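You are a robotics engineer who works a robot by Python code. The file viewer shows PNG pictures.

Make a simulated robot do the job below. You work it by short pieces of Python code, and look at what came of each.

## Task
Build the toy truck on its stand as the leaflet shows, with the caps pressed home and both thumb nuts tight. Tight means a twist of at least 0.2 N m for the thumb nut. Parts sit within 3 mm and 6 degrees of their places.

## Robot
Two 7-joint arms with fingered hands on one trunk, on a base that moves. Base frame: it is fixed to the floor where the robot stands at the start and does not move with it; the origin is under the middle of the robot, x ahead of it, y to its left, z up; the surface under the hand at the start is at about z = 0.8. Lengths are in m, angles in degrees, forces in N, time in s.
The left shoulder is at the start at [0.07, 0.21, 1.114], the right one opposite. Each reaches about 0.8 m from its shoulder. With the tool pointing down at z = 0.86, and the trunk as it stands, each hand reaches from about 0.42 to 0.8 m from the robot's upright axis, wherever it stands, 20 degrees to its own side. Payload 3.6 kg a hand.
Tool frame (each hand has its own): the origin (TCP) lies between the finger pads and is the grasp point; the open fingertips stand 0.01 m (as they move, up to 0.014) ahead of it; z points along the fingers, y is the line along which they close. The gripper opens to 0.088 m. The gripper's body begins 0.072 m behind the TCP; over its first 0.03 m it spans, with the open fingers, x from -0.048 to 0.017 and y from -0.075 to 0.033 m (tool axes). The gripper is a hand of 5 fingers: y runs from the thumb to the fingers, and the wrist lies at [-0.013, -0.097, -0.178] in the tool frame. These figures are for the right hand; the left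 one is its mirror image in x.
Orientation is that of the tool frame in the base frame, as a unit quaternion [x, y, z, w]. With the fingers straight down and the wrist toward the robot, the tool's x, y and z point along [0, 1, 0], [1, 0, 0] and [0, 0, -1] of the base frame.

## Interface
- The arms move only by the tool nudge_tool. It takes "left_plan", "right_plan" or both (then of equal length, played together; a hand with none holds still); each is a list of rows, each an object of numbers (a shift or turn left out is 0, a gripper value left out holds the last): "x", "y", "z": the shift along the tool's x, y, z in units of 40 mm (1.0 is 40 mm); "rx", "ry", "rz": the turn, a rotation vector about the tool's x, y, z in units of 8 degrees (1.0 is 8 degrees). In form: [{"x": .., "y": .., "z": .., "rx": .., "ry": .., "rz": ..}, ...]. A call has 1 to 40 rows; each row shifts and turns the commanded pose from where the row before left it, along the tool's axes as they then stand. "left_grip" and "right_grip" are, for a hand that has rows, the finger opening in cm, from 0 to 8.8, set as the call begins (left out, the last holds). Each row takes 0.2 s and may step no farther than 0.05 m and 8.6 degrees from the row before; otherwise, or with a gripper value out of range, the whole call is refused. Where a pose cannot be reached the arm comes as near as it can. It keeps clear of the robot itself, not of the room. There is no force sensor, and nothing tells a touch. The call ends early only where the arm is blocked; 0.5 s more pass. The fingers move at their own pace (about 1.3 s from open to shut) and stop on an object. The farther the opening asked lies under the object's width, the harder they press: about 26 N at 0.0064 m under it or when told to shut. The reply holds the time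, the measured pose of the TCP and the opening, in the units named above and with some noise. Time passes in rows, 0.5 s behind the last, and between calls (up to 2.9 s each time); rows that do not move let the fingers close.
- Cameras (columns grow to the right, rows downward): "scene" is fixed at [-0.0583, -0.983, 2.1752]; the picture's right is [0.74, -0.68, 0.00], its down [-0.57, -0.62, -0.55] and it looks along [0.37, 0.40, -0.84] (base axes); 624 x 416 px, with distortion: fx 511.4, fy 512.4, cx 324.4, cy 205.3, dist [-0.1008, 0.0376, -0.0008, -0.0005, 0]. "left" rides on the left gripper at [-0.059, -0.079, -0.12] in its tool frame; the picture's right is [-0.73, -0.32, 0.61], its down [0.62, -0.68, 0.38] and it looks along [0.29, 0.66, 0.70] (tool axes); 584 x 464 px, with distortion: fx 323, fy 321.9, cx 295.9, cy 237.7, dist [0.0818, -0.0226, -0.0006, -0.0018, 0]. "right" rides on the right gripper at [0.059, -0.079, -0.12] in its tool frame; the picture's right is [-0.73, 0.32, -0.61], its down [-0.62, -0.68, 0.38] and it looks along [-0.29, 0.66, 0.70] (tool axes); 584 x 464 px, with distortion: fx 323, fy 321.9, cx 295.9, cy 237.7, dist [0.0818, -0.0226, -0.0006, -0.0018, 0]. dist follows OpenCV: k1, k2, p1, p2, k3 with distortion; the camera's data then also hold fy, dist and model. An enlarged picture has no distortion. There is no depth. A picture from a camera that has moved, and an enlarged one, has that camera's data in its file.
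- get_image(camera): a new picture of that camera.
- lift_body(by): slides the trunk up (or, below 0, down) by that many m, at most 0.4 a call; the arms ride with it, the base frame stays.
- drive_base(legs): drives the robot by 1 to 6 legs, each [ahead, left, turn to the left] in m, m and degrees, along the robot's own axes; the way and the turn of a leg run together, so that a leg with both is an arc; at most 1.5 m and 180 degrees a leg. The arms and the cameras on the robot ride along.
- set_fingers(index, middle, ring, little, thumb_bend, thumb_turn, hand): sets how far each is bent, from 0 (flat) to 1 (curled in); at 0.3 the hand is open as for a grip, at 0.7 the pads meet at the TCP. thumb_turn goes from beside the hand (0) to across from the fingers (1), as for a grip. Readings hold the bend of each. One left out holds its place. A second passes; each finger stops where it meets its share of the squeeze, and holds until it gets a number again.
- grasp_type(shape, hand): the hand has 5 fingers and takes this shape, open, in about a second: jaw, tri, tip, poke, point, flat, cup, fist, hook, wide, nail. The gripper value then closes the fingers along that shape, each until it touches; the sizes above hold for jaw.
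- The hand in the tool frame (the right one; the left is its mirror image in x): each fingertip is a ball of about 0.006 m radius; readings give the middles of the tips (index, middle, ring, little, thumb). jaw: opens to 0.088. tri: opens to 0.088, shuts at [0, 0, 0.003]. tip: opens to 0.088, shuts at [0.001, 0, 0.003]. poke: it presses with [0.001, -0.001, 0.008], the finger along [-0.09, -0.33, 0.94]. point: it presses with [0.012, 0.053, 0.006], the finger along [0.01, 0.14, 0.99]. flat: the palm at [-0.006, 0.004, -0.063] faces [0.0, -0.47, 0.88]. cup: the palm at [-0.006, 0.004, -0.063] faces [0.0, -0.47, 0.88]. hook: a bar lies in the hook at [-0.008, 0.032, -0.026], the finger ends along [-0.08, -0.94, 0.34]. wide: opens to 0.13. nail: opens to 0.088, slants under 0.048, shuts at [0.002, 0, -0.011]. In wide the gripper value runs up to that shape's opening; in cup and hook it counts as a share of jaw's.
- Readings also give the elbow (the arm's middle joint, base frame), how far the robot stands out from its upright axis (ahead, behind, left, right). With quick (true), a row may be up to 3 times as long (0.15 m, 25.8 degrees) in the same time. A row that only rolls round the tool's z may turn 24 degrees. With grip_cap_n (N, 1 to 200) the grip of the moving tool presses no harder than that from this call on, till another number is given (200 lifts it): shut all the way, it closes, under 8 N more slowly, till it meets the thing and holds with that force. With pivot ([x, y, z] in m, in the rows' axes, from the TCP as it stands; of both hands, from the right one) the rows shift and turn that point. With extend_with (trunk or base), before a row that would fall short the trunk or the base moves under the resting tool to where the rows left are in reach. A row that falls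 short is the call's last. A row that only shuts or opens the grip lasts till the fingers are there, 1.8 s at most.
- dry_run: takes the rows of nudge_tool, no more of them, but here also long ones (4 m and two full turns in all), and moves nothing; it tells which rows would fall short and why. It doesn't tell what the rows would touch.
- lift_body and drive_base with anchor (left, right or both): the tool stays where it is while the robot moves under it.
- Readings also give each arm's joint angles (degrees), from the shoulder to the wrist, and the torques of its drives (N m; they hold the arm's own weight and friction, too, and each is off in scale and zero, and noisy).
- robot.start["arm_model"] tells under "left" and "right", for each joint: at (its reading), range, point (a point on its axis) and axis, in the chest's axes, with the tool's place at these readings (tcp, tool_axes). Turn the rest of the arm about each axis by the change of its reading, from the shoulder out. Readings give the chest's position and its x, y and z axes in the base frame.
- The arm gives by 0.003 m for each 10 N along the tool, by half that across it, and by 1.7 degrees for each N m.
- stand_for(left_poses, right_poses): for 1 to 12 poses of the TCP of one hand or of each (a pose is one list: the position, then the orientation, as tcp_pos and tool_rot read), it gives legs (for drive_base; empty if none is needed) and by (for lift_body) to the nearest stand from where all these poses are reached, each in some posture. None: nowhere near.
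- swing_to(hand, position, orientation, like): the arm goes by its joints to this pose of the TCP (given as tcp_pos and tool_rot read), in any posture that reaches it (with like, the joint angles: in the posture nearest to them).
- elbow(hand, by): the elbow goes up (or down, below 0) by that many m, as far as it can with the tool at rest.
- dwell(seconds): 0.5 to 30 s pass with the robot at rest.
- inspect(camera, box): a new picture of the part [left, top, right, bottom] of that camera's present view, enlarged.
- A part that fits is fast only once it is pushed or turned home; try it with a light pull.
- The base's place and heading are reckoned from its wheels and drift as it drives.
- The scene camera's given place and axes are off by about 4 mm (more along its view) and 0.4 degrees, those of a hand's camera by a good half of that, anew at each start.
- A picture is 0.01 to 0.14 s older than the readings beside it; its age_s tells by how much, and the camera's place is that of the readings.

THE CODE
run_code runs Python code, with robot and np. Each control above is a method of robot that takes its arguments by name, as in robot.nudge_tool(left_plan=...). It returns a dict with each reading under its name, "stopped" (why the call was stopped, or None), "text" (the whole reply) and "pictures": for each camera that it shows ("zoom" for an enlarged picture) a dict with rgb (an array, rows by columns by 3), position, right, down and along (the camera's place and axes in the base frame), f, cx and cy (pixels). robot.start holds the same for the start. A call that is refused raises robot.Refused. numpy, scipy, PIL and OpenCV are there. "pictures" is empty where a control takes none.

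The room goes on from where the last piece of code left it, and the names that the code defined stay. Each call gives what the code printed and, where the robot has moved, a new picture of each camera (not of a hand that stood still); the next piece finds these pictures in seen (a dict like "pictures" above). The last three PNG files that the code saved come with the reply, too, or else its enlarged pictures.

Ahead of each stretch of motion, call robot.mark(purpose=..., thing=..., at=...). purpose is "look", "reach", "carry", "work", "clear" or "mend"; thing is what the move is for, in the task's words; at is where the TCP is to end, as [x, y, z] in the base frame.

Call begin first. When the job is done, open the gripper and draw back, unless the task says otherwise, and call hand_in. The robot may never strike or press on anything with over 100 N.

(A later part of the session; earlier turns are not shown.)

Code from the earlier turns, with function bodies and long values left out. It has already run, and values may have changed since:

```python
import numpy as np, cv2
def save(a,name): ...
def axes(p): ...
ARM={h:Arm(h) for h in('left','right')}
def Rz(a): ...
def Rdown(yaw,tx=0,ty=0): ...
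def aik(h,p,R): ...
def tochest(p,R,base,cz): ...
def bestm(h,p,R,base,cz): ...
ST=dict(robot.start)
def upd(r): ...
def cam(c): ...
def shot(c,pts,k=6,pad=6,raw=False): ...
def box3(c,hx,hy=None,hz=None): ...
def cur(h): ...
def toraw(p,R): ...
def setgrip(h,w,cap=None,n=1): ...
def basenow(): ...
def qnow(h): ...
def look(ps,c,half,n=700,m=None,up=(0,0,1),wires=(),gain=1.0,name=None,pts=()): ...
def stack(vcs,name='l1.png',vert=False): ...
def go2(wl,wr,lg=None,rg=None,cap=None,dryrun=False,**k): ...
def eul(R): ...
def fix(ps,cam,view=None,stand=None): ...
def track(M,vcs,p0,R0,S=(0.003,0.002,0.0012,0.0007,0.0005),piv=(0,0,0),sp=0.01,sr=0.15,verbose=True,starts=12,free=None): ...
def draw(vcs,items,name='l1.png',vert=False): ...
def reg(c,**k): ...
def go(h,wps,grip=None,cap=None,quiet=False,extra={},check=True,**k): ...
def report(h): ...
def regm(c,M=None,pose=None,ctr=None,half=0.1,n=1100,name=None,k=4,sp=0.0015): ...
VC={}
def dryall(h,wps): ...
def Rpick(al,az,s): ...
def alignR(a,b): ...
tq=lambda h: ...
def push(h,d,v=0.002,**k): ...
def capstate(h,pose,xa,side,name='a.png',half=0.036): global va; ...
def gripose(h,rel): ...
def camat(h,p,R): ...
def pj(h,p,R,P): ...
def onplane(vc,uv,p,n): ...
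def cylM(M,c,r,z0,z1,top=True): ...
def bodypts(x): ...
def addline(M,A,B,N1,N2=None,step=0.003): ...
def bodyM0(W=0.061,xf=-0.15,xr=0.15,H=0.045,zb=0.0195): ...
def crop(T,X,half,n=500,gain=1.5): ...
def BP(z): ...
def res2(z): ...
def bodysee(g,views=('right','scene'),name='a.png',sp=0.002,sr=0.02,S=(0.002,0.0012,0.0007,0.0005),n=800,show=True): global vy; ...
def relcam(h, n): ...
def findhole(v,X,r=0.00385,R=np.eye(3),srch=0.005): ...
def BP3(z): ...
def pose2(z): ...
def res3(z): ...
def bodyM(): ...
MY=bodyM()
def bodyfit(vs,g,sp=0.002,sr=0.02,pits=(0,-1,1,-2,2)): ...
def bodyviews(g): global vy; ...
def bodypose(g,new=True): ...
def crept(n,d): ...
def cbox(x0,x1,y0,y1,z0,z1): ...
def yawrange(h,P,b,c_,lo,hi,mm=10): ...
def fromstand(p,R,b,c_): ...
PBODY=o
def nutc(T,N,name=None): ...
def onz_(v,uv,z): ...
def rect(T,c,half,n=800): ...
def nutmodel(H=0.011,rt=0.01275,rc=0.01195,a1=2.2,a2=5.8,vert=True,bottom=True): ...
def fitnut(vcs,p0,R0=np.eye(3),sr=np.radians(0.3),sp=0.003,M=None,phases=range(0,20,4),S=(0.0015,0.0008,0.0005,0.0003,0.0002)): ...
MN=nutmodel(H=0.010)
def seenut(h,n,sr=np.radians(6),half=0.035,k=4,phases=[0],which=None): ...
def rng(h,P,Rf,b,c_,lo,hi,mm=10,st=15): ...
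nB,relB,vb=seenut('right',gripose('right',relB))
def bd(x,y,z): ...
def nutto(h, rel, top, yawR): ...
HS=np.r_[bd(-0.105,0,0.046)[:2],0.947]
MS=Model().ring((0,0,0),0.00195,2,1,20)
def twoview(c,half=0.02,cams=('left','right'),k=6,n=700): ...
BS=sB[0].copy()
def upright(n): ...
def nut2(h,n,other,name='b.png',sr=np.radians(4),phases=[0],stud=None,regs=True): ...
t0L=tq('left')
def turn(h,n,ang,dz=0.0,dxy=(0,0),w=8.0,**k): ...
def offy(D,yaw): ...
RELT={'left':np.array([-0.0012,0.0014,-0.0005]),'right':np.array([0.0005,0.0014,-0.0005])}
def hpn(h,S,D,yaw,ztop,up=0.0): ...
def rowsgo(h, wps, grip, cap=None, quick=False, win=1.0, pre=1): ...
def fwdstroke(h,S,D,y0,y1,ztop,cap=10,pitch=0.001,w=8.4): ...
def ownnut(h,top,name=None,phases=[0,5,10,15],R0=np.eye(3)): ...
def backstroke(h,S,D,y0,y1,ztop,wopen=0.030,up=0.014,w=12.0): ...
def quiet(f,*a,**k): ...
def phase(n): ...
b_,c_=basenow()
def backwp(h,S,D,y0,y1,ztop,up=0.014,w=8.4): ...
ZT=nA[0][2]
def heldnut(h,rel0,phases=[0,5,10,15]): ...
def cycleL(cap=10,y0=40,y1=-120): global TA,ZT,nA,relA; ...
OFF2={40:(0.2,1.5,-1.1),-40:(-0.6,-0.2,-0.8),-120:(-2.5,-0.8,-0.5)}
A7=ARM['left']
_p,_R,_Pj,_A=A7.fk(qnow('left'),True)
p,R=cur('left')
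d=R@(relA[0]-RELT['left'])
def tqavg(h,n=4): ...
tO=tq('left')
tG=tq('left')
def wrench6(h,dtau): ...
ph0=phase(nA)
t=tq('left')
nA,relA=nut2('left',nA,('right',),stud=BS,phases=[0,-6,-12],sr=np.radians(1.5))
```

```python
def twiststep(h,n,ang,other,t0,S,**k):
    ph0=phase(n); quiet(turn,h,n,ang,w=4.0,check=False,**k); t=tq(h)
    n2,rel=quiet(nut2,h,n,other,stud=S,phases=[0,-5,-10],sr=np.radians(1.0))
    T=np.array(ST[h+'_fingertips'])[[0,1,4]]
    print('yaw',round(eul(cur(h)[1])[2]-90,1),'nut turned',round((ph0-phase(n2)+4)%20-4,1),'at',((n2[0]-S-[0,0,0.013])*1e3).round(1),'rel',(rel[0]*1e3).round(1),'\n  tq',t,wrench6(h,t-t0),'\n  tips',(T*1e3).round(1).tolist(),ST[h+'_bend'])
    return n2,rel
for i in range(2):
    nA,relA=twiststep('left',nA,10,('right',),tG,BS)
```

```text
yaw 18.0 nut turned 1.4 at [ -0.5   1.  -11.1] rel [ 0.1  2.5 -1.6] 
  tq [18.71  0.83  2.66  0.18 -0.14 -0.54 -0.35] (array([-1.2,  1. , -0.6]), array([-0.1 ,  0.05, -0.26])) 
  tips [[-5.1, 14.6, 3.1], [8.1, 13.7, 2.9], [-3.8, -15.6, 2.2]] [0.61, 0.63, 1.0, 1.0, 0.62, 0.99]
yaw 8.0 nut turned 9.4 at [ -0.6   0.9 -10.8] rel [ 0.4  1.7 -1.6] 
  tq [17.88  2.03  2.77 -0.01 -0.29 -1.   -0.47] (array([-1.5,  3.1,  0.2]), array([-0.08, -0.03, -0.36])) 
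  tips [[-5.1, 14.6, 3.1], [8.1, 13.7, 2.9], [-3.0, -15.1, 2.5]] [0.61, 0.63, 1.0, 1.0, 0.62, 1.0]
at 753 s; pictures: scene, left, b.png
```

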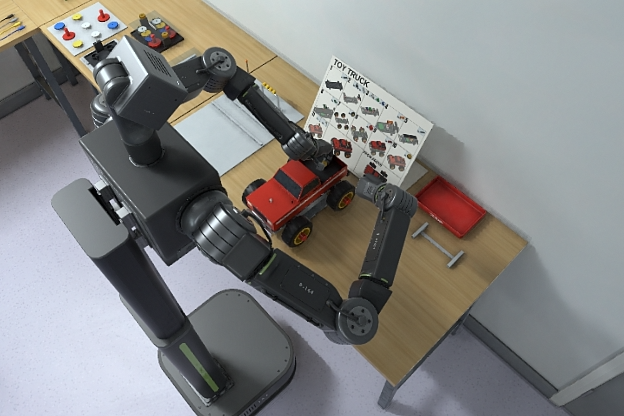

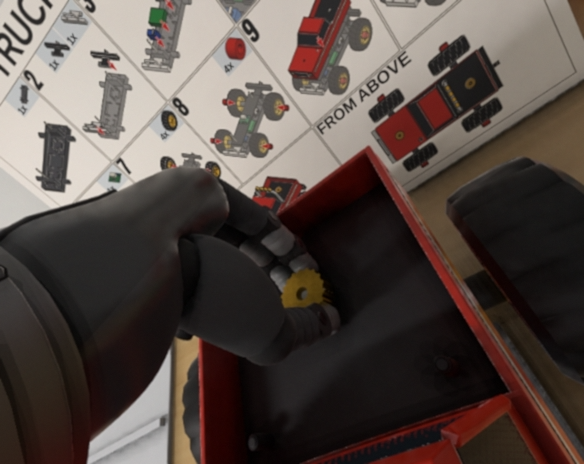

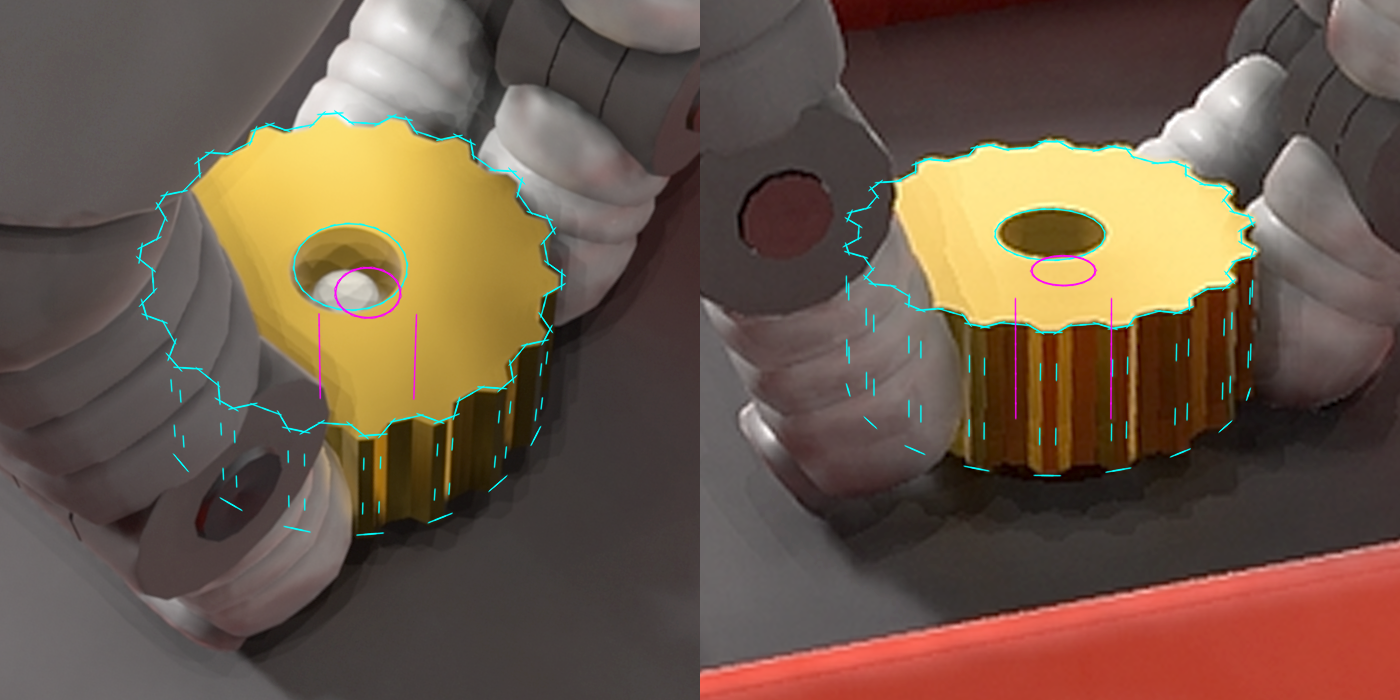

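```python
for i in range(2):
    nA,relA=twiststep('left',nA,10,('right',),tG,BS,dxy=(0,-0.0004))
```

```text
yaw -2.0 nut turned 10.8 at [ -0.5   0.9 -10.8] rel [ 0.5  2.4 -1.7] 
  tq [19.46  2.39  2.34 -0.66 -0.43 -1.01 -0.47] (array([-0.6,  3.6,  1.2]), array([-0.11,  0.03, -0.39])) 
  tips [[-5.1, 14.6, 3.1], [8.1, 13.7, 2.9], [-0.5, -14.6, 1.5]] [0.61, 0.63, 1.0, 1.0, 0.61, 1.0]
yaw -12.0 nut turned 10.0 at [ -0.4   1.1 -11. ] rel [ 1.   2.1 -1.4] 
  tq [20.02  1.4   3.05 -0.23 -0.58 -0.39 -0.46] (array([-0.4,  1.4,  2. ]), array([-0.16,  0.06, -0.51])) 
  tips [[-5.1, 14.6, 3.1], [8.1, 13.7, 2.9], [-0.5, -14.6, 1.5]] [0.61, 0.63, 1.0, 1.0, 0.61, 1.0]
at 755 s; pictures: scene, left, b.png
```

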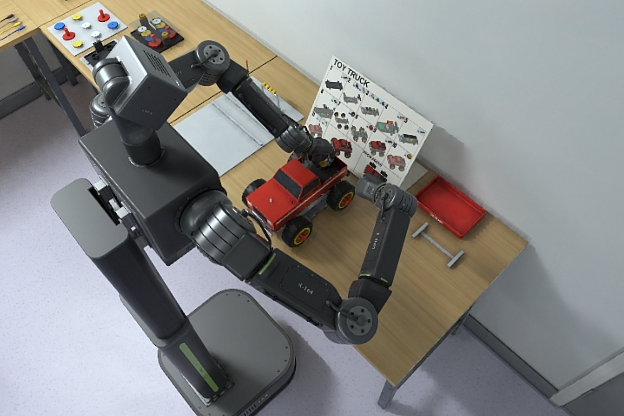

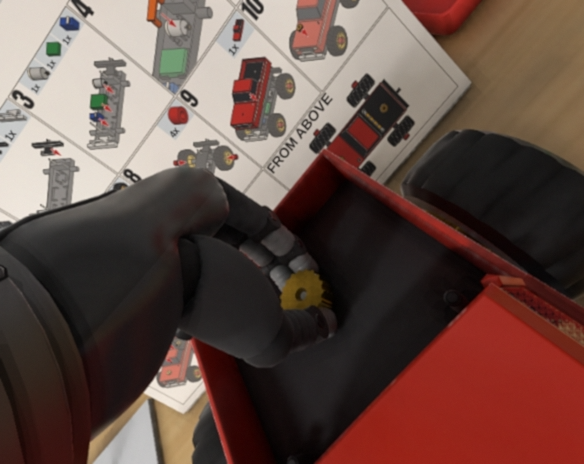

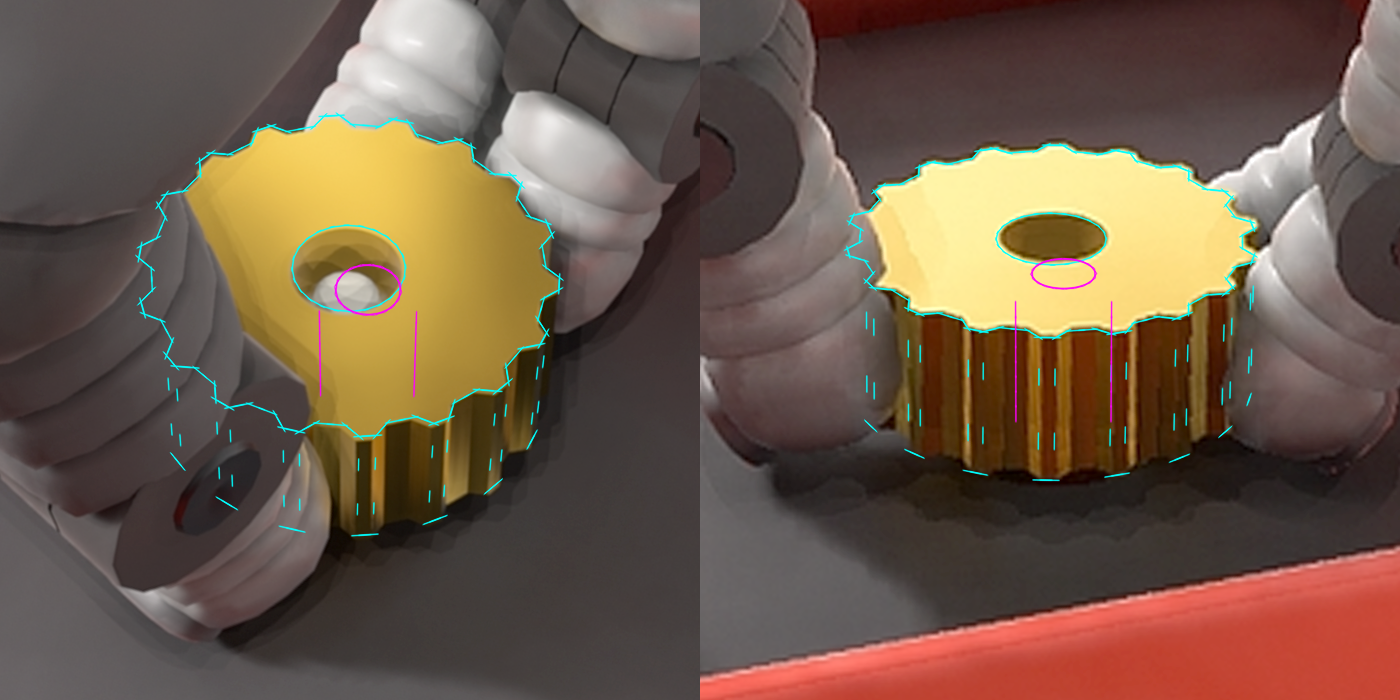

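```python
for i in range(3):
    ph0=phase(nA)
    nA,relA=twiststep('left',nA,12,('right',),tG,BS,dxy=(-0.0002,0))
    if (ph0-phase(nA)+4)%20-4<6: break
```

```text
yaw -24.0 nut turned 7.9 at [ -0.6   1.2 -10.9] rel [-5.3 -2.7 -2.1] 
  tq [14.12  0.67  1.47  3.04  0.73 -0.03 -0.25] (array([-10.1,   2.4,  -0.2]), array([-0.16,  0.05, -0.22])) 
  tips [[-5.3, 11.0, 2.9], [7.1, 9.3, 1.9], [9.9, 11.8, -9.9]] [0.67, 0.68, 1.0, 1.0, 0.79, 1.0]
yaw -36.0 nut turned 0.2 at [ -1.    1.1 -10. ] rel [-5.3 -3.  -2.5] 
  tq [ 8.9  -2.81  1.89  6.78  1.25  1.54  0.04] (array([-15.5,  -4. ,  -5.2]), array([-0.23,  0.09, -0.25])) 
  tips [[-8.5, 10.2, 3.9], [8.1, 3.0, 0.8], [-2.3, 15.6, -9.8]] [0.65, 0.72, 1.0, 1.0, 0.81, 1.0]
at 759 s; pictures: scene, left, b.png
```

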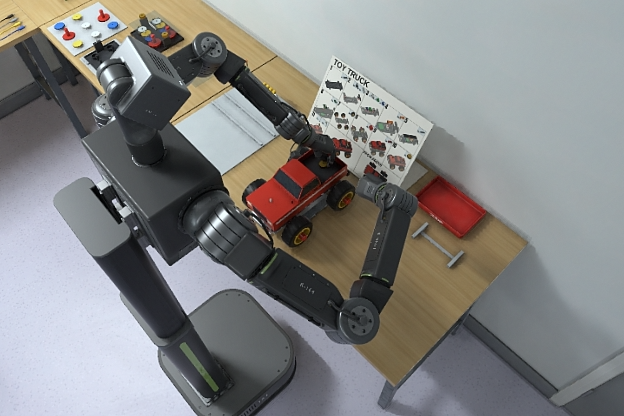

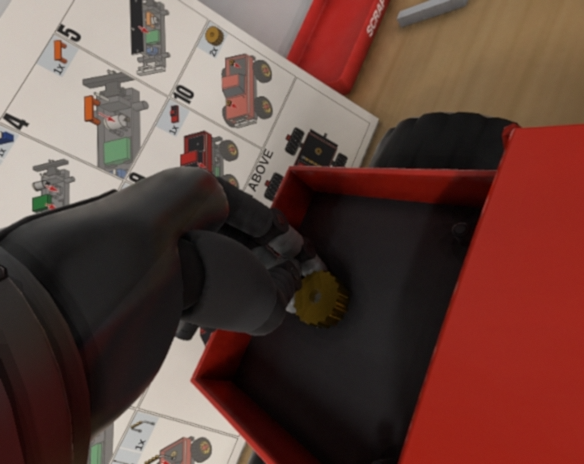

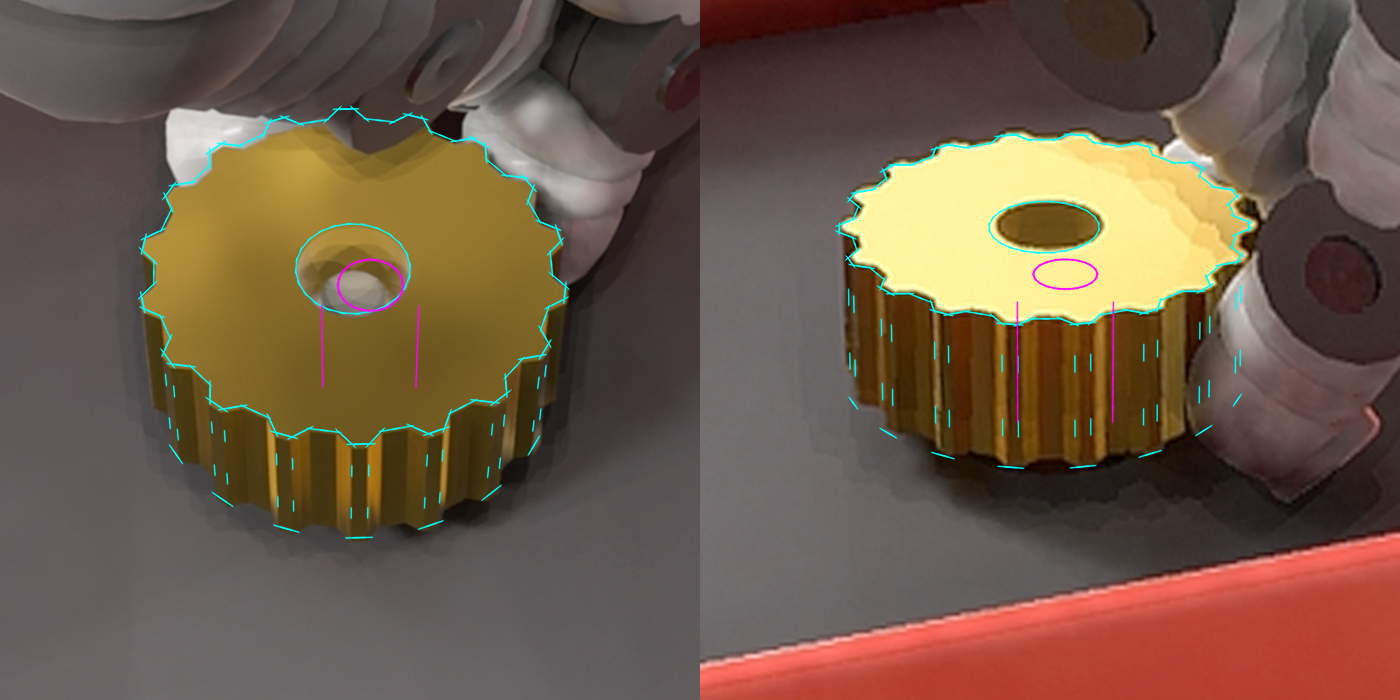

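```python
qsl=list(ST['left_joint angles']); print(qsl)
robot.mark(purpose='mend',thing='thumb that slid off the bed thumb nut',at=[float(v) for v in toraw(cur('left')[0]+[0,0,0.016],cur('left')[1])[0]])
upd(robot.set_fingers(index=0.56,middle=0.56,hand='left')); report('left'); print(ST['left_fingertips'],ST['left_bend'],tq('left'))
T=shot('right',box3(BS+[0,0,0.01],0.05,0.05,0.04),k=6); v=look(T,BS+[0,0,0.01],0.05,900,gain=1.5,name='a.png')
```

```text
[84.8, 20.1, -126.1, 87.7, 37.6, -28.3, 73.1]
left t 760.2 at [ 0.5859 -0.2614  0.923 ] err mm [1.2 2.5 1.4] deg [-0.1  -0.05  0.06] grip 0.0013 q [84.7, 19.9, -126.2, 87.9, 37.8, -28.3, 73.0] cz 1.3287
[[-0.0068, 0.0219, 0.004], [0.0065, 0.0237, 0.0031], [0.0212, -0.004, -0.0562], [0.0304, -0.0049, -0.06], [-0.0032, 0.0186, -0.0118]] [0.55, 0.55, 1.0, 1.0, 0.86, 1.0] [18.93 -0.64  3.73 -0.68 -0.14  0.11 -0.05]
at 760 s; pictures: scene, left, a.png
```

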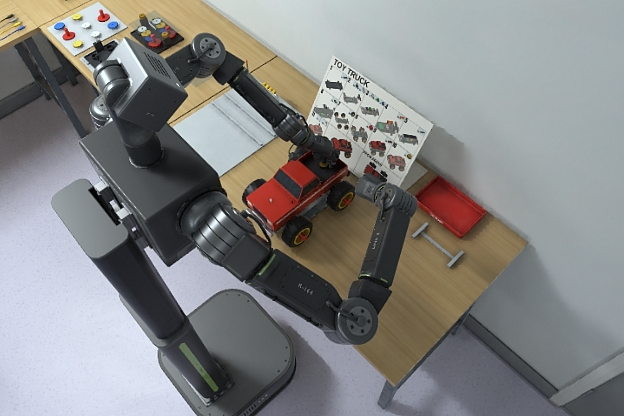

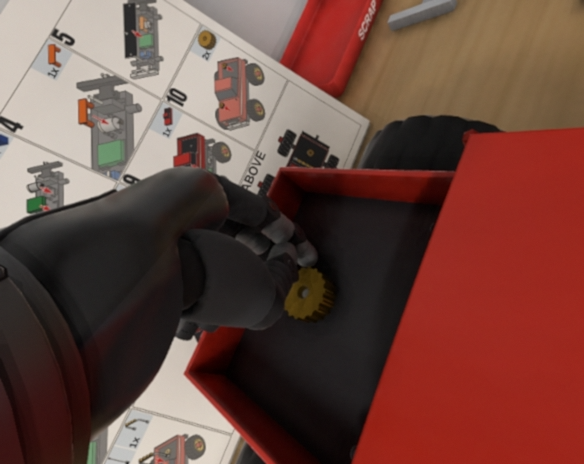

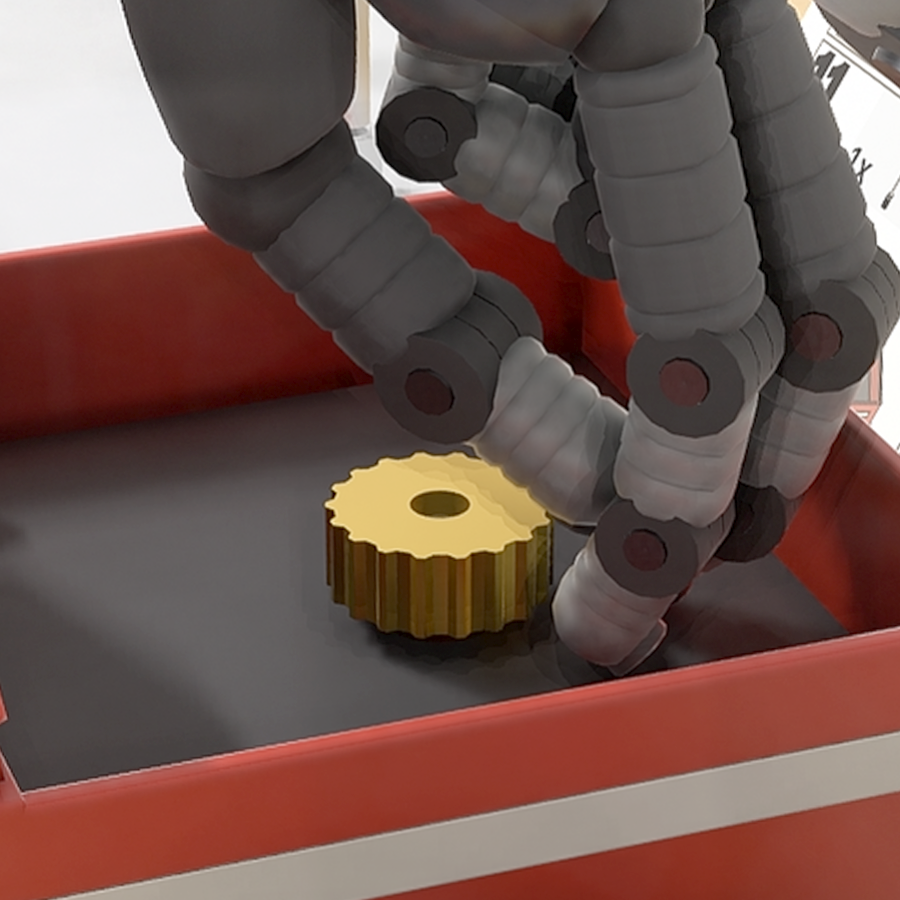

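```python
def twistw(h,q,t):
    p,R,Pj,A=ARM[h].fk(np.radians(q),True); W=Pj[5]
    M=np.linalg.solve(A[4:7],np.array(t)); r=p-W; rh=r/np.linalg.norm(r)
    c=np.linalg.solve(A[4:7].T,rh)/(rh@R[:,2])
    return float(c@np.array(t)),c.round(2),(R.T@M).round(2)
def qat(yaw,sw):
    p,R=hpn('left',BS,OFF2,yaw,ZT); Q,M,E=aik('left',*tochest(p,R,b_,c_)); Q=np.degrees(Q[3]); return Q[np.abs(Q[:,2]-sw).argmin()]
print('t0L',t0L)
D=[('free down y40',[86.1,0.4,-127.5,78.6,59.7,-74.7,134.1],t0L[4:]),
('run y-40',[86.3,19.4,-129.1,86.5,39.8,-22.4,70.0],(-0.01,-0.42,-0.28)),
('run y-120 #1',[75.6,1.3,-124.5,31.1,-25.8,68.8,69.9],(-0.4,-0.75,-0.3)),
('run y-120 #2',[77.0,4.4,-122.2,38.5,-29.3,64.7,72.2],(0.05,0.5,0.01)),
('run y-120',[76.4,3.9,-122.3,37.1,-29.0,65.2,71.4],(0.55,-0.32,-0.22)),
('run y-120',[75.9,4.2,-120.7,36.9,-30.5,65.6,71.7],(0.11,-0.44,-0.23)),
('run y-120',[76.7,3.8,-122.9,36.9,-28.0,65.5,71.0],(0.62,-0.62,-0.21)),
('run y-120',[76.1,3.3,-122.6,35.7,-28.3,65.6,71.1],(0.27,-0.39,-0.29)),
('slip y-120',[76.0,3.9,-120.5,36.1,-30.5,66.0,71.5],(-0.3,2.19,0.02)),
('open y-115',[57.3,7.5,-63.1,42.8,-89.3,78.4,88.3],(0.46,0.1,-0.07)),
('open y40',[78.5,2.9,-119.3,75.4,52.1,-78.7,129.1],(-0.41,-0.33,-0.06)),
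('pinch y40',[78.5,2.9,-119.3,75.4,52.1,-78.7,129.1],(-0.33,-0.73,-0.14)),
('y28',[80.6,5.6,-122.2,80.9,47.6,-72.6,124.5],(-0.01,-0.41,-0.22)),
('y18',qat(18,-123),(-0.14,-0.54,-0.35)),('y8',qat(8,-124),(-0.29,-1.0,-0.47)),('y-2',qat(-2,-125),(-0.43,-1.01,-0.47)),('y-12',qat(-12,-125),(-0.58,-0.39,-0.46)),
('y-24 slipped',qat(-24,-126),(0.73,-0.03,-0.25)),('y-36 slipped',qsl,(1.25,1.54,0.04)),('released',qsl,(-0.14,0.11,-0.05))]
for nm,q,t in D: T,c,M=twistw('left',q,t); print('%-14s'%nm,'twist %.2f'%T,c,'M tool',M)
```

```text
t0L [18.49  0.16  3.47 -1.18 -0.43 -0.37 -0.09]
free down y40  twist 0.15 [-0.17  0.07 -1.08] M tool [-0.56  0.03  0.09]
run y-40       twist 0.23 [-0.03  0.18 -1.1 ] M tool [0.76 0.31 0.12]
run y-120 #1   twist 0.20 [ 0.01  0.18 -1.13] M tool [ 0.55  0.66 -0.12]
run y-120 #2   twist 0.08 [ 0.02  0.18 -1.13] M tool [-0.2  -0.37  0.27]
run y-120      twist 0.20 [ 0.02  0.18 -1.13] M tool [-0.57  0.55 -0.14]
run y-120      twist 0.18 [ 0.02  0.18 -1.13] M tool [-0.08  0.53 -0.11]
run y-120      twist 0.13 [ 0.01  0.18 -1.13] M tool [-0.53  0.8  -0.34]
run y-120      twist 0.26 [ 0.01  0.18 -1.13] M tool [-0.28  0.58 -0.07]
slip y-120     twist 0.37 [ 0.02  0.18 -1.13] M tool [-0.37 -1.76  1.3 ]
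open y-115     twist 0.13 [ 0.07  0.17 -1.14] M tool [-0.49 -0.03  0.11]
open y40       twist 0.10 [-0.16  0.08 -1.09] M tool [-0.52  0.04  0.05]
pinch y40      twist 0.15 [-0.16  0.08 -1.09] M tool [-0.7   0.38 -0.11]
y28            twist 0.20 [-0.16  0.1  -1.08] M tool [-0.18  0.43 -0.05]
y18            twist 0.33 [-0.15  0.11 -1.07] M tool [-0.27  0.59 -0.  ]
y8             twist 0.41 [-0.14  0.13 -1.06] M tool [-0.45  1.   -0.16]
y-2            twist 0.41 [-0.13  0.14 -1.05] M tool [-0.45  1.02 -0.18]
y-12           twist 0.49 [-0.13  0.15 -1.04] M tool [-0.42  0.54  0.17]
y-24 slipped   twist 0.18 [-0.1   0.17 -1.04] M tool [1.5  0.13 0.22]
y-36 slipped   twist 0.18 [-0.04  0.18 -1.09] M tool [ 2.  -1.8  1.3]
released       twist 0.08 [-0.04  0.18 -1.09] M tool [-0.23 -0.01  0.07]
at 760 s; pictures: none, as the robot has not moved
```

```python
b_,c_=basenow()
PHn=HS+[0,0,0.004]
def scan(h,Rf,P,angs):
    for a in angs:
        o=aik(h,*tochest(P,Rf(a),b_,c_))
        if o is None: print(a,None); continue
        Q,M,E=o; s=''
        for b in range(4):
            if M[b].max()>3:
                i=M[b].argmax(); ok=np.where(M[b]>3)[0]; s+=' | br%d m%.0f ez %.2f..%.2f q %s'%(b,M[b,i],E[ok,2].min()+c_,E[ok,2].max()+c_,np.degrees(Q[b,i]).round().astype(int).tolist())
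        print(a,s)
print('lean'); scan('right',lambda a:Rpick(38,a,1),PHn,range(300,100,-20))
print('vertical'); scan('right',Rdown,PHn,range(220,0,-20))
for P,y in (((0.46,-0.03,1.02),-90),((0.48,-0.02,1.0),-100),((0.50,-0.02,1.0),-110),((0.45,0.0,1.0),-85)):
    print(P,y,round(bestm('left',np.array(P),Rdown(y),b_,c_)),pj('left',np.array(P),Rdown(y),[HS,BS,[0.69,-0.4,0.85]]))
T=shot('right',box3(fix(cam('left'),'left')['position'],0.06),k=5)
if T: look(T,fix(cam('left'),'left')['position'],0.07,800,gain=1.5,name='a.png',pts=[fix(cam('left'),'left')['position']])
```

```text
lean
300  | br2 m12 ez 1.25..1.32 q [88, 6, -132, 82, -30, 69, -1]
280  | br2 m24 ez 1.18..1.33 q [82, 19, -123, 92, -38, 57, 17] | br3 m16 ez 1.18..1.28 q [74, 23, -112, 92, 131, -63, -156]
260  | br2 m34 ez 1.11..1.33 q [74, 31, -113, 102, -52, 45, 38] | br3 m33 ez 1.11..1.30 q [70, 32, -108, 102, 124, -47, -139]
240  | br2 m32 ez 1.07..1.32 q [73, 37, -115, 112, -67, 25, 62] | br3 m32 ez 1.07..1.30 q [73, 37, -115, 112, 113, -25, -118]
220  | br2 m23 ez 1.03..1.31 q [72, 38, -119, 121, -135, 15, 139] | br3 m23 ez 1.03..1.31 q [76, 37, -124, 121, 35, -12, -29]
200  | br2 m17 ez 1.03..1.29 q [12, 36, -59, 127, -146, 49, 122] | br3 m17 ez 1.03..1.29 q [76, 32, -129, 127, -9, -34, 27]
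180  | br3 m14 ez 1.03..1.28 q [-16, 13, -37, 130, 11, -60, -66]
160  | br3 m15 ez 1.03..1.11 q [-12, 15, -51, 129, -18, -62, -30]
140  | br2 m18 ez 1.02..1.09 q [-25, -4, -45, 124, 138, 60, 154] | br3 m19 ez 1.02..1.09 q [-25, -4, -45, 124, -42, -60, -26]
120  | br3 m12 ez 1.03..1.07 q [-24, -11, -48, 115, -62, -69, -5]
vertical
220  | br2 m9 ez 1.32..1.36 q [95, -13, -136, 84, -48, 72, 34] | br3 m9 ez 1.32..1.36 q [95, -13, -136, 84, 132, -72, -146]
200  | br2 m13 ez 1.29..1.35 q [93, -7, -134, 85, -44, 68, 46] | br3 m13 ez 1.29..1.35 q [93, -7, -134, 85, 136, -68, -134]
180  | br2 m18 ez 1.24..1.36 q [90, 2, -128, 88, -46, 63, 62] | br3 m18 ez 1.24..1.36 q [90, 2, -128, 88, 134, -63, -118]
160  | br2 m25 ez 1.20..1.36 q [86, 11, -122, 93, -52, 56, 79] | br3 m25 ez 1.20..1.35 q [86, 11, -122, 93, 128, -56, -101]
140  | br2 m31 ez 1.16..1.36 q [81, 20, -116, 100, -63, 48, 101] | br3 m31 ez 1.16..1.36 q [81, 20, -116, 100, 117, -48, -79]
120  | br2 m37 ez 1.11..1.36 q [75, 27, -110, 107, -81, 42, 128] | br3 m37 ez 1.11..1.35 q [75, 27, -110, 107, 99, -42, -52]
100  | br2 m21 ez 1.07..1.36 q [43, 33, -76, 114, -113, 60, 151] | br3 m30 ez 1.07..1.36 q [78, 30, -116, 114, 76, -30, -15]
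80  | br2 m23 ez 1.05..1.32 q [78, 31, -118, 121, -139, 33, -148] | br3 m23 ez 1.05..1.36 q [81, 29, -122, 121, 39, -31, 37]
60  | br2 m12 ez 1.08..1.27 q [38, 35, -79, 126, -152, 62, -153] | br3 m18 ez 1.04..1.35 q [84, 24, -128, 126, 18, -44, 77]
40  | br3 m16 ez 1.06..1.34 q [85, 18, -130, 128, 15, -62, 100]
20  | br2 m8 ez 1.28..1.35 q [92, 3, -137, 127, -156, 73, -49] | br3 m8 ez 1.04..1.35 q [92, 3, -137, 127, 24, -73, 131]
(0.46, -0.03, 1.02) -90 31 [[325, 88], [212, 227], [196, 229]]
(0.48, -0.02, 1.0) -100 26 [[288, 84], [190, 238], [173, 253]]
(0.5, -0.02, 1.0) -110 21 [[267, 98], [183, 260], [161, 285]]
(0.45, 0.0, 1.0) -85 32 [[315, 56], [202, 193], [192, 198]]
at 760 s; pictures: a.png
```

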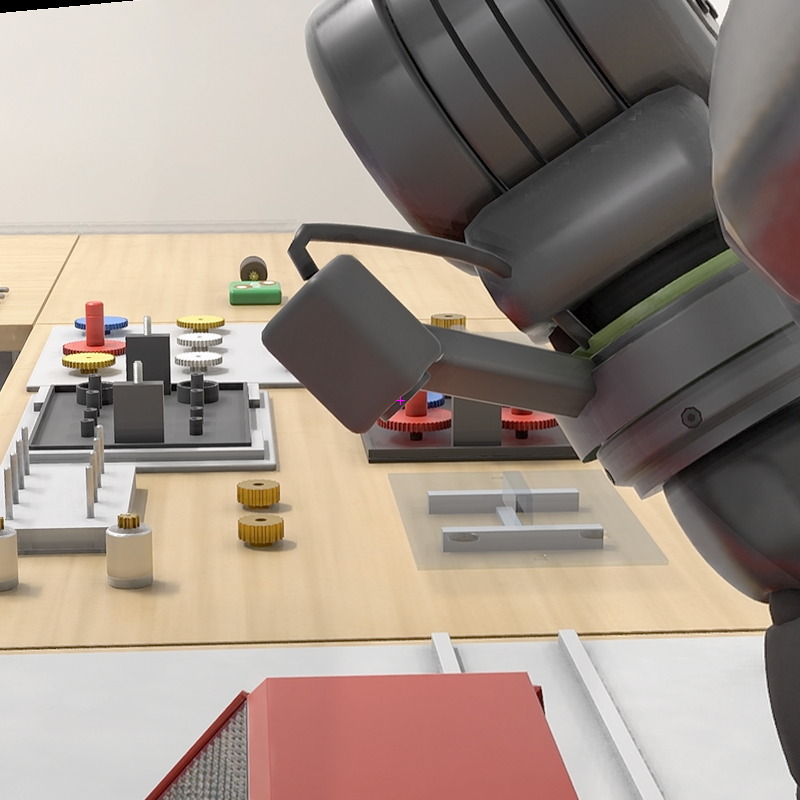

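```python
pl,Rl=cur('left')
wl=[(pl+[0,0,0.06],Rl,0.02),(np.array([0.53,-0.14,1.02]),Rdown(-60),0.035),(np.array([0.46,-0.03,1.02]),Rdown(-90),0.035)]
dryall('left',wl)
dryall('left',wl+[(np.array([0.6,0.12,1.0]),Rdown(-30),0.04),(np.array([0.695,0.138,0.95]),Rdown(0),0.04),(np.array([0.695,0.138,0.88]),Rdown(0),0.04)])
nB,relB,vb=seenut('right',gripose('right',relB)); save(vb['im'],'a.png')
for az0 in (285,270):
    pR,RR=nutto('right',relB,HS+[0,0,0.013+0.022],Rpick(38,az0,1))
    wr=[(np.array([0.42,-0.33,1.03]),Rpick(38,az0-15,1),0.035),(pR+[0,0,0.015],RR,0.025),(pR,RR,0.012)]
    low=pR-[0,0,0.029]
    for tot in (160,120,90):
        print(az0,tot,end=' '); dryall('right',wr+[(low,RR,0.01)]+[(low,Rz(-a)@RR,0.02) for a in np.linspace(0,tot,5)[1:]])
```

```text
13 rows: every row is in reach | left fingertips at the last pose, as now bent (base frame): [[0.461, -0.05, 1.017], [0.475, -0.051, 1.018], [0.489, -0.024, 1.076], [0.499, -0.023, 1.08], [0.465, -0.047, 1.033]]
26 rows: every row is in reach | left fingertips at the last pose, as now bent (base frame): [[0.726, 0.13, 0.876], [0.727, 0.144, 0.877], [0.7, 0.158, 0.935], [0.7, 0.168, 0.939], [0.723, 0.134, 0.892]]
track dp [-1.7 -0.7 -0.3] +- [0.7 1.  0.5] drot [ 2.1 -5.6 -0.9] +- [0.7 0.7 0.8] score [0.72]
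right nut [ 0.5466 -0.4999  1.0616] axis [-7.1 -1.7] rel [ 1.3 -0.3 -1. ] [-0.511  0.014 -0.859] w 0.021
285 160 39 rows: every row is in reach | right fingertips at the last pose, as now bent (base frame): [[0.396, -0.258, 0.95], [0.37, -0.251, 0.997], [0.372, -0.26, 1.01], [0.375, -0.266, 1.019], [0.37, -0.275, 0.951]]
285 120 34 rows: every row is in reach | right fingertips at the last pose, as now bent (base frame): [[0.388, -0.25, 0.95], [0.363, -0.263, 0.997], [0.371, -0.267, 1.01], [0.377, -0.27, 1.019], [0.379, -0.281, 0.951]]
285 90 30 rows: every row is in reach | right fingertips at the last pose, as now bent (base frame): [[0.38, -0.25, 0.95], [0.365, -0.273, 0.997], [0.373, -0.273, 1.01], [0.38, -0.272, 1.019], [0.387, -0.281, 0.951]]
270 160 37 rows: right hand would fall short: row 28, 29, 30, 31, 32, 33, 34, 35, 36 (row 28: joint 5 at its end (1 is at the shoulder); short by 0.0 m and 7.0 degrees; the last pose is in reach with the trunk moved by -0.2 m; with extend_with the robot looks for a place from which the rows are in reach) | right fingertips at the last pose, as now bent (base frame): [[0.398, -0.261, 0.95], [0.374, -0.248, 0.997], [0
270 120 32 rows: right hand would fall short: row 28, 29, 30, 31 (row 28: joint 5 at its end (1 is at the shoulder); short by 0.0 m and 7.0 degrees; another posture of the arm reaches the last pose; with extend_with the robot looks for a place from which the rows are in reach) | right fingertips at the last pose, as now bent (base frame): [[0.392, -0.252, 0.95], [0.365, -0.258, 0.997], [0.371, -0.264, 1.01], [0.376,
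270 90 28 rows: every row is in reach | right fingertips at the last pose, as now bent (base frame): [[0.385, -0.249, 0.95], [0.364, -0.268, 0.997], [0.372, -0.27, 1.01], [0.379, -0.271, 1.019], [0.384, -0.281, 0.951]]
at 760 s; pictures: scene, a.png
```

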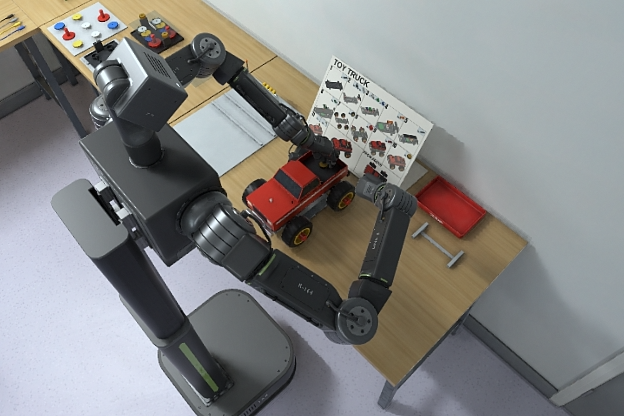

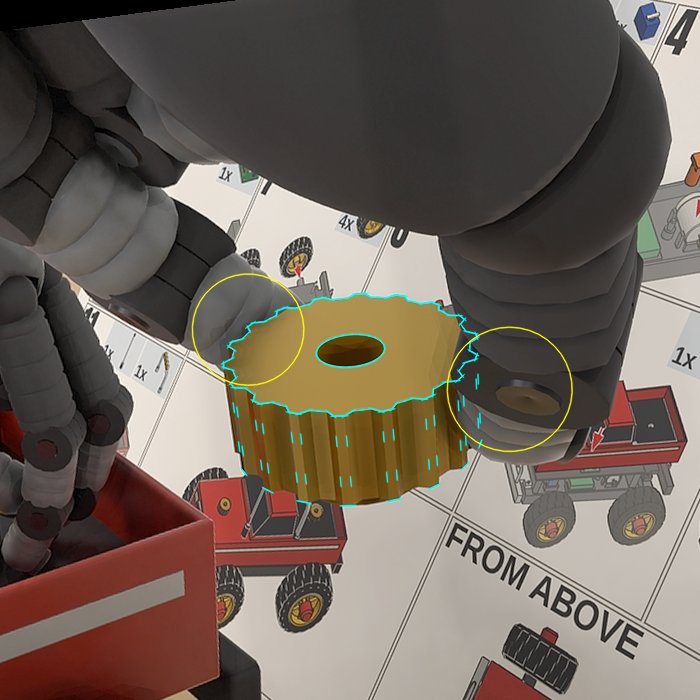

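```python
robot.mark(purpose='clear',thing='thumb nut on the bed',at=[float(v) for v in toraw(np.array([0.46,-0.03,1.02]),Rdown(-90))[0]])
go('left',[(pl+[0,0,0.03],Rl,0.012)],check=False,win=1.0)
pR,RR=nutto('right',relB,HS+[0,0,0.013+0.022],Rpick(38,285,1))
robot.mark(purpose='carry',thing='thumb nut for the hood',at=[float(v) for v in toraw(pR-[0,0,0.029],RR)[0]])
wl=[(pl+[-0.005,0.01,0.07],Rl,0.02),(np.array([0.53,-0.14,1.02]),Rdown(-60),0.03),(np.array([0.46,-0.03,1.02]),Rdown(-90),0.03)]
wr=[(np.array([0.42,-0.33,1.03]),Rpick(34,270,1),0.035),(pR+[0,0,0.015],RR,0.025),(pR,RR,0.012)]
go2(wl,wr,dryrun=True)
go2(wl,wr,lg=0.04)
nB,relB,vb=seenut('right',gripose('right',relB),half=0.06)
T=shot('left',box3(HS,0.07,0.07,0.05),k=6); va=look(T,HS+[0,0,0.01],0.06,700,gain=1.3); draw([va],[(MY,*PBODY),(MN,*nB)])
stack([vb,va],'a.png')
```

```text
left t 761.5 at [ 0.5878 -0.2609  0.9532] err mm [3.1 2.9 1.6] deg [-0.05 -0.15  0.06] grip 0.0008 q [89.0, 21.1, -126.3, 91.8, 41.8, -29.6, 71.4] cz 1.3287
16 every row is in reach
left fingertips at the last pose, as now bent (base frame): [[0.462, -0.05, 1.018], [0.477, -0.05, 1.018], [0.489, -0.024, 1.076], [0.499, -0.023, 1.08], [0.465, -0.047, 1.033]]
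right fingertips at the last pose, as now bent (base frame): [[0.366, -0.268, 0.979], [0.389, -0.282, 1.026], [0.389, -0.274, 1.039], [0.389, -0.267, 1.048], [0.397, -0.26, 0.979]]
left t 765.9 at [ 0.4609 -0.0275  1.0212] err mm [0.9 2.5 1.2] deg [-0.57  0.12  0.12] grip 0.04 q [92.4, 70.0, -117.9, 106.9, 123.3, -47.7, -75.1] cz 1.3321
right t 765.9 at [ 0.3774 -0.2648  0.98  ] err mm [-0.6  2.7 -1.8] deg [ 0.24 -0.03 -0.45] grip 0.0201 q [72.7, 22.0, -103.2, 93.3, -58.4, 73.8, 35.9] cz 1.3321
track dp [-0.5 -1.   0.2] +- [1.1 0.8 0.7] drot [ 1.8 -0.7  1.8] +- [0.8 0.8 1.1] score [0.66]
right nut [ 0.3774 -0.2701  0.982 ] axis [-0.7 -1.8] rel [ 2.   0.5 -1.6] [-0.487  0.033 -0.873] w 0.0201
at 766 s; pictures: scene, right, left, l1.png, a.png
```

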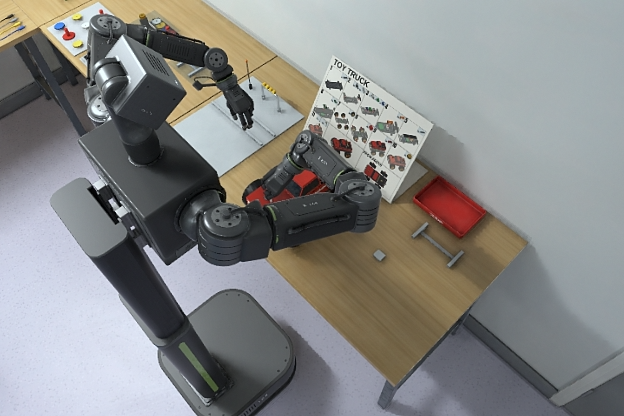

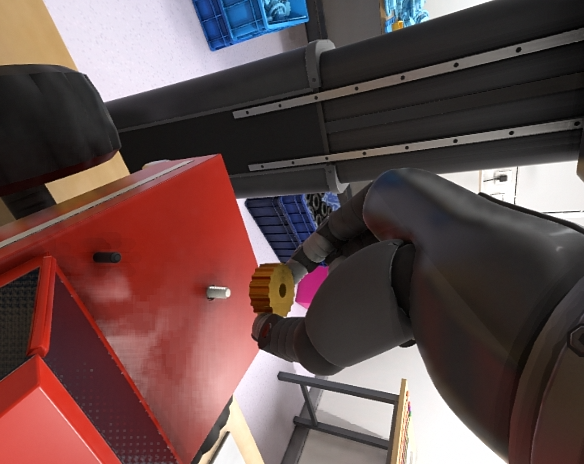

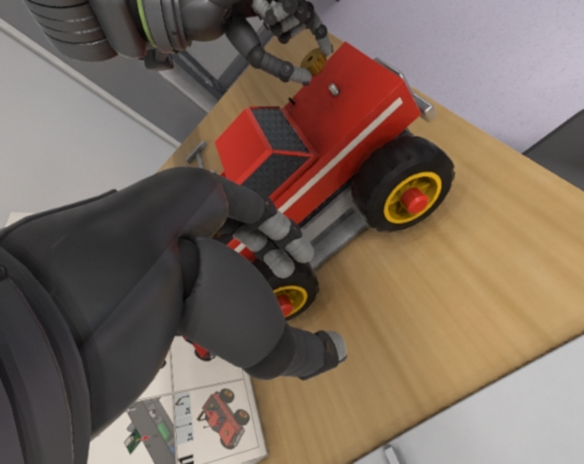

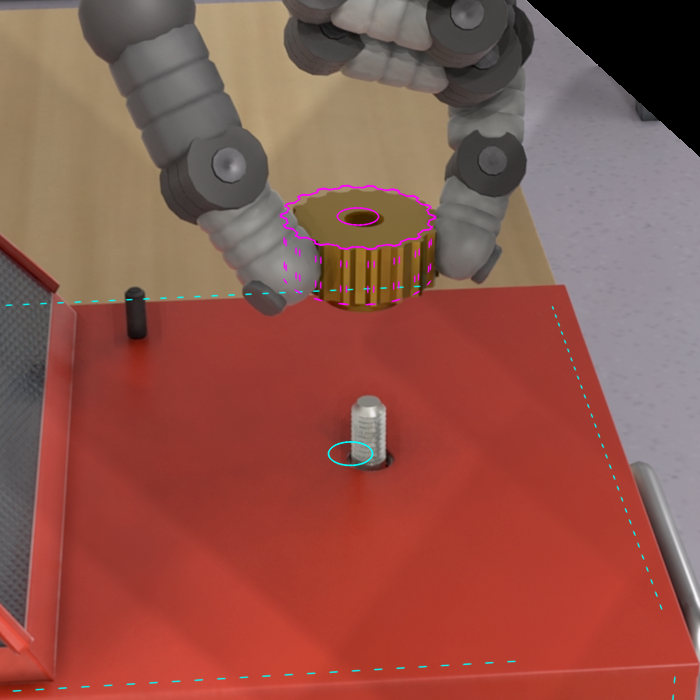

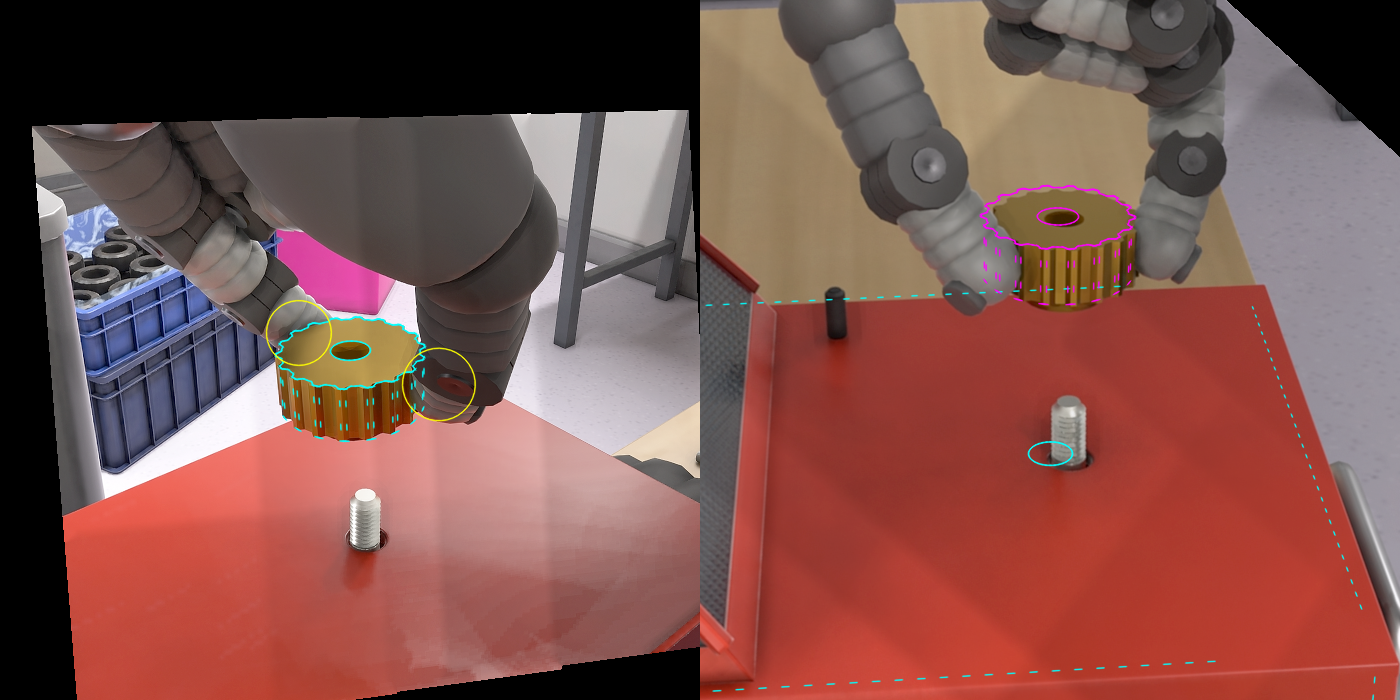

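```python
def regpt(c,M,pose,half=0.014,ctr=None,k=6,S=(0.004,0.002,0.001,0.0005,0.0003),starts=10):
    ctr=pose[0] if ctr is None else ctr
    p=cam(c); key=(c,tuple(p['position'])); T=shot(c,box3(ctr,half*1.2),k=k); vc=look(T,ctr,half,700,gain=1.3)
    pp_,RR=track(M,[vc],pose[0],pose[1],sp=0.002,sr=np.radians(0.05),starts=starts,verbose=True,S=S)
    d=pose[0]-pp_; r=pose[0]-vc['position']; r/=np.linalg.norm(r); d=d-r*(d@r)*0.7
    Rc=axes(T[0]); VC[key]=VC.get(key,0)+np.r_[Rc.T@d,0,0,0]; print('regpt',c,(d*1e3).round(2)); return vc
try: reg('left')
except Exception as e: print(e)
vl=look(shot('left',box3(HS,0.02),k=6),HS-[0,0,0.004],0.014,700,gain=1.3)
s=track(MS,[vl],HS,np.eye(3),sp=0.003,sr=np.radians(0.1),S=(0.004,0.002,0.001,0.0005,0.0003)); print(s[0].round(4))
regm('left',M=MY,pose=PBODY,ctr=bd(-0.06,0,0.04),half=0.11,name='a.png')
regm('right',M=MY,pose=PBODY,ctr=bd(-0.09,0,0.046),half=0.08,name='b.png')
vs=twoview(HS-[0,0,0.004],0.012,cams=('right','left'))
sH=track(MS,vs,HS,np.eye(3),sp=0.003,sr=np.radians(0.2),S=(0.002,0.001,0.0005,0.0003)); print(sH[0].round(4))
draw(vs,[(MS,*sH)],'c.png')
```

```text
_tmp 26 leaflet points
reg left [-1.16  0.81  0.47 -0.05 -0.1  -0.01] cost 8.7
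track dp [-1.   0.2  0.1] +- [0.4 4.9 3. ] drot [-0.  0.  0.] +- [0.2 0.2 0.2] score [0.79]
[ 0.3777 -0.2689  0.9471]
regm left moved [ 0.88 -1.09  0.54] [0.02 0.13 0.19]
regm right moved [-0.13 -1.73 -2.88] [ 0.04 -0.11  0.07]
track dp [ 0.5 -0.6  1. ] +- [0.1 0.2 0.2] drot [-0. -0.  0.] +- [0.4 0.4 0.4] score [0.85 0.78]
[ 0.3792 -0.2696  0.948 ]
at 766 s; pictures: a.png, b.png, c.png
```

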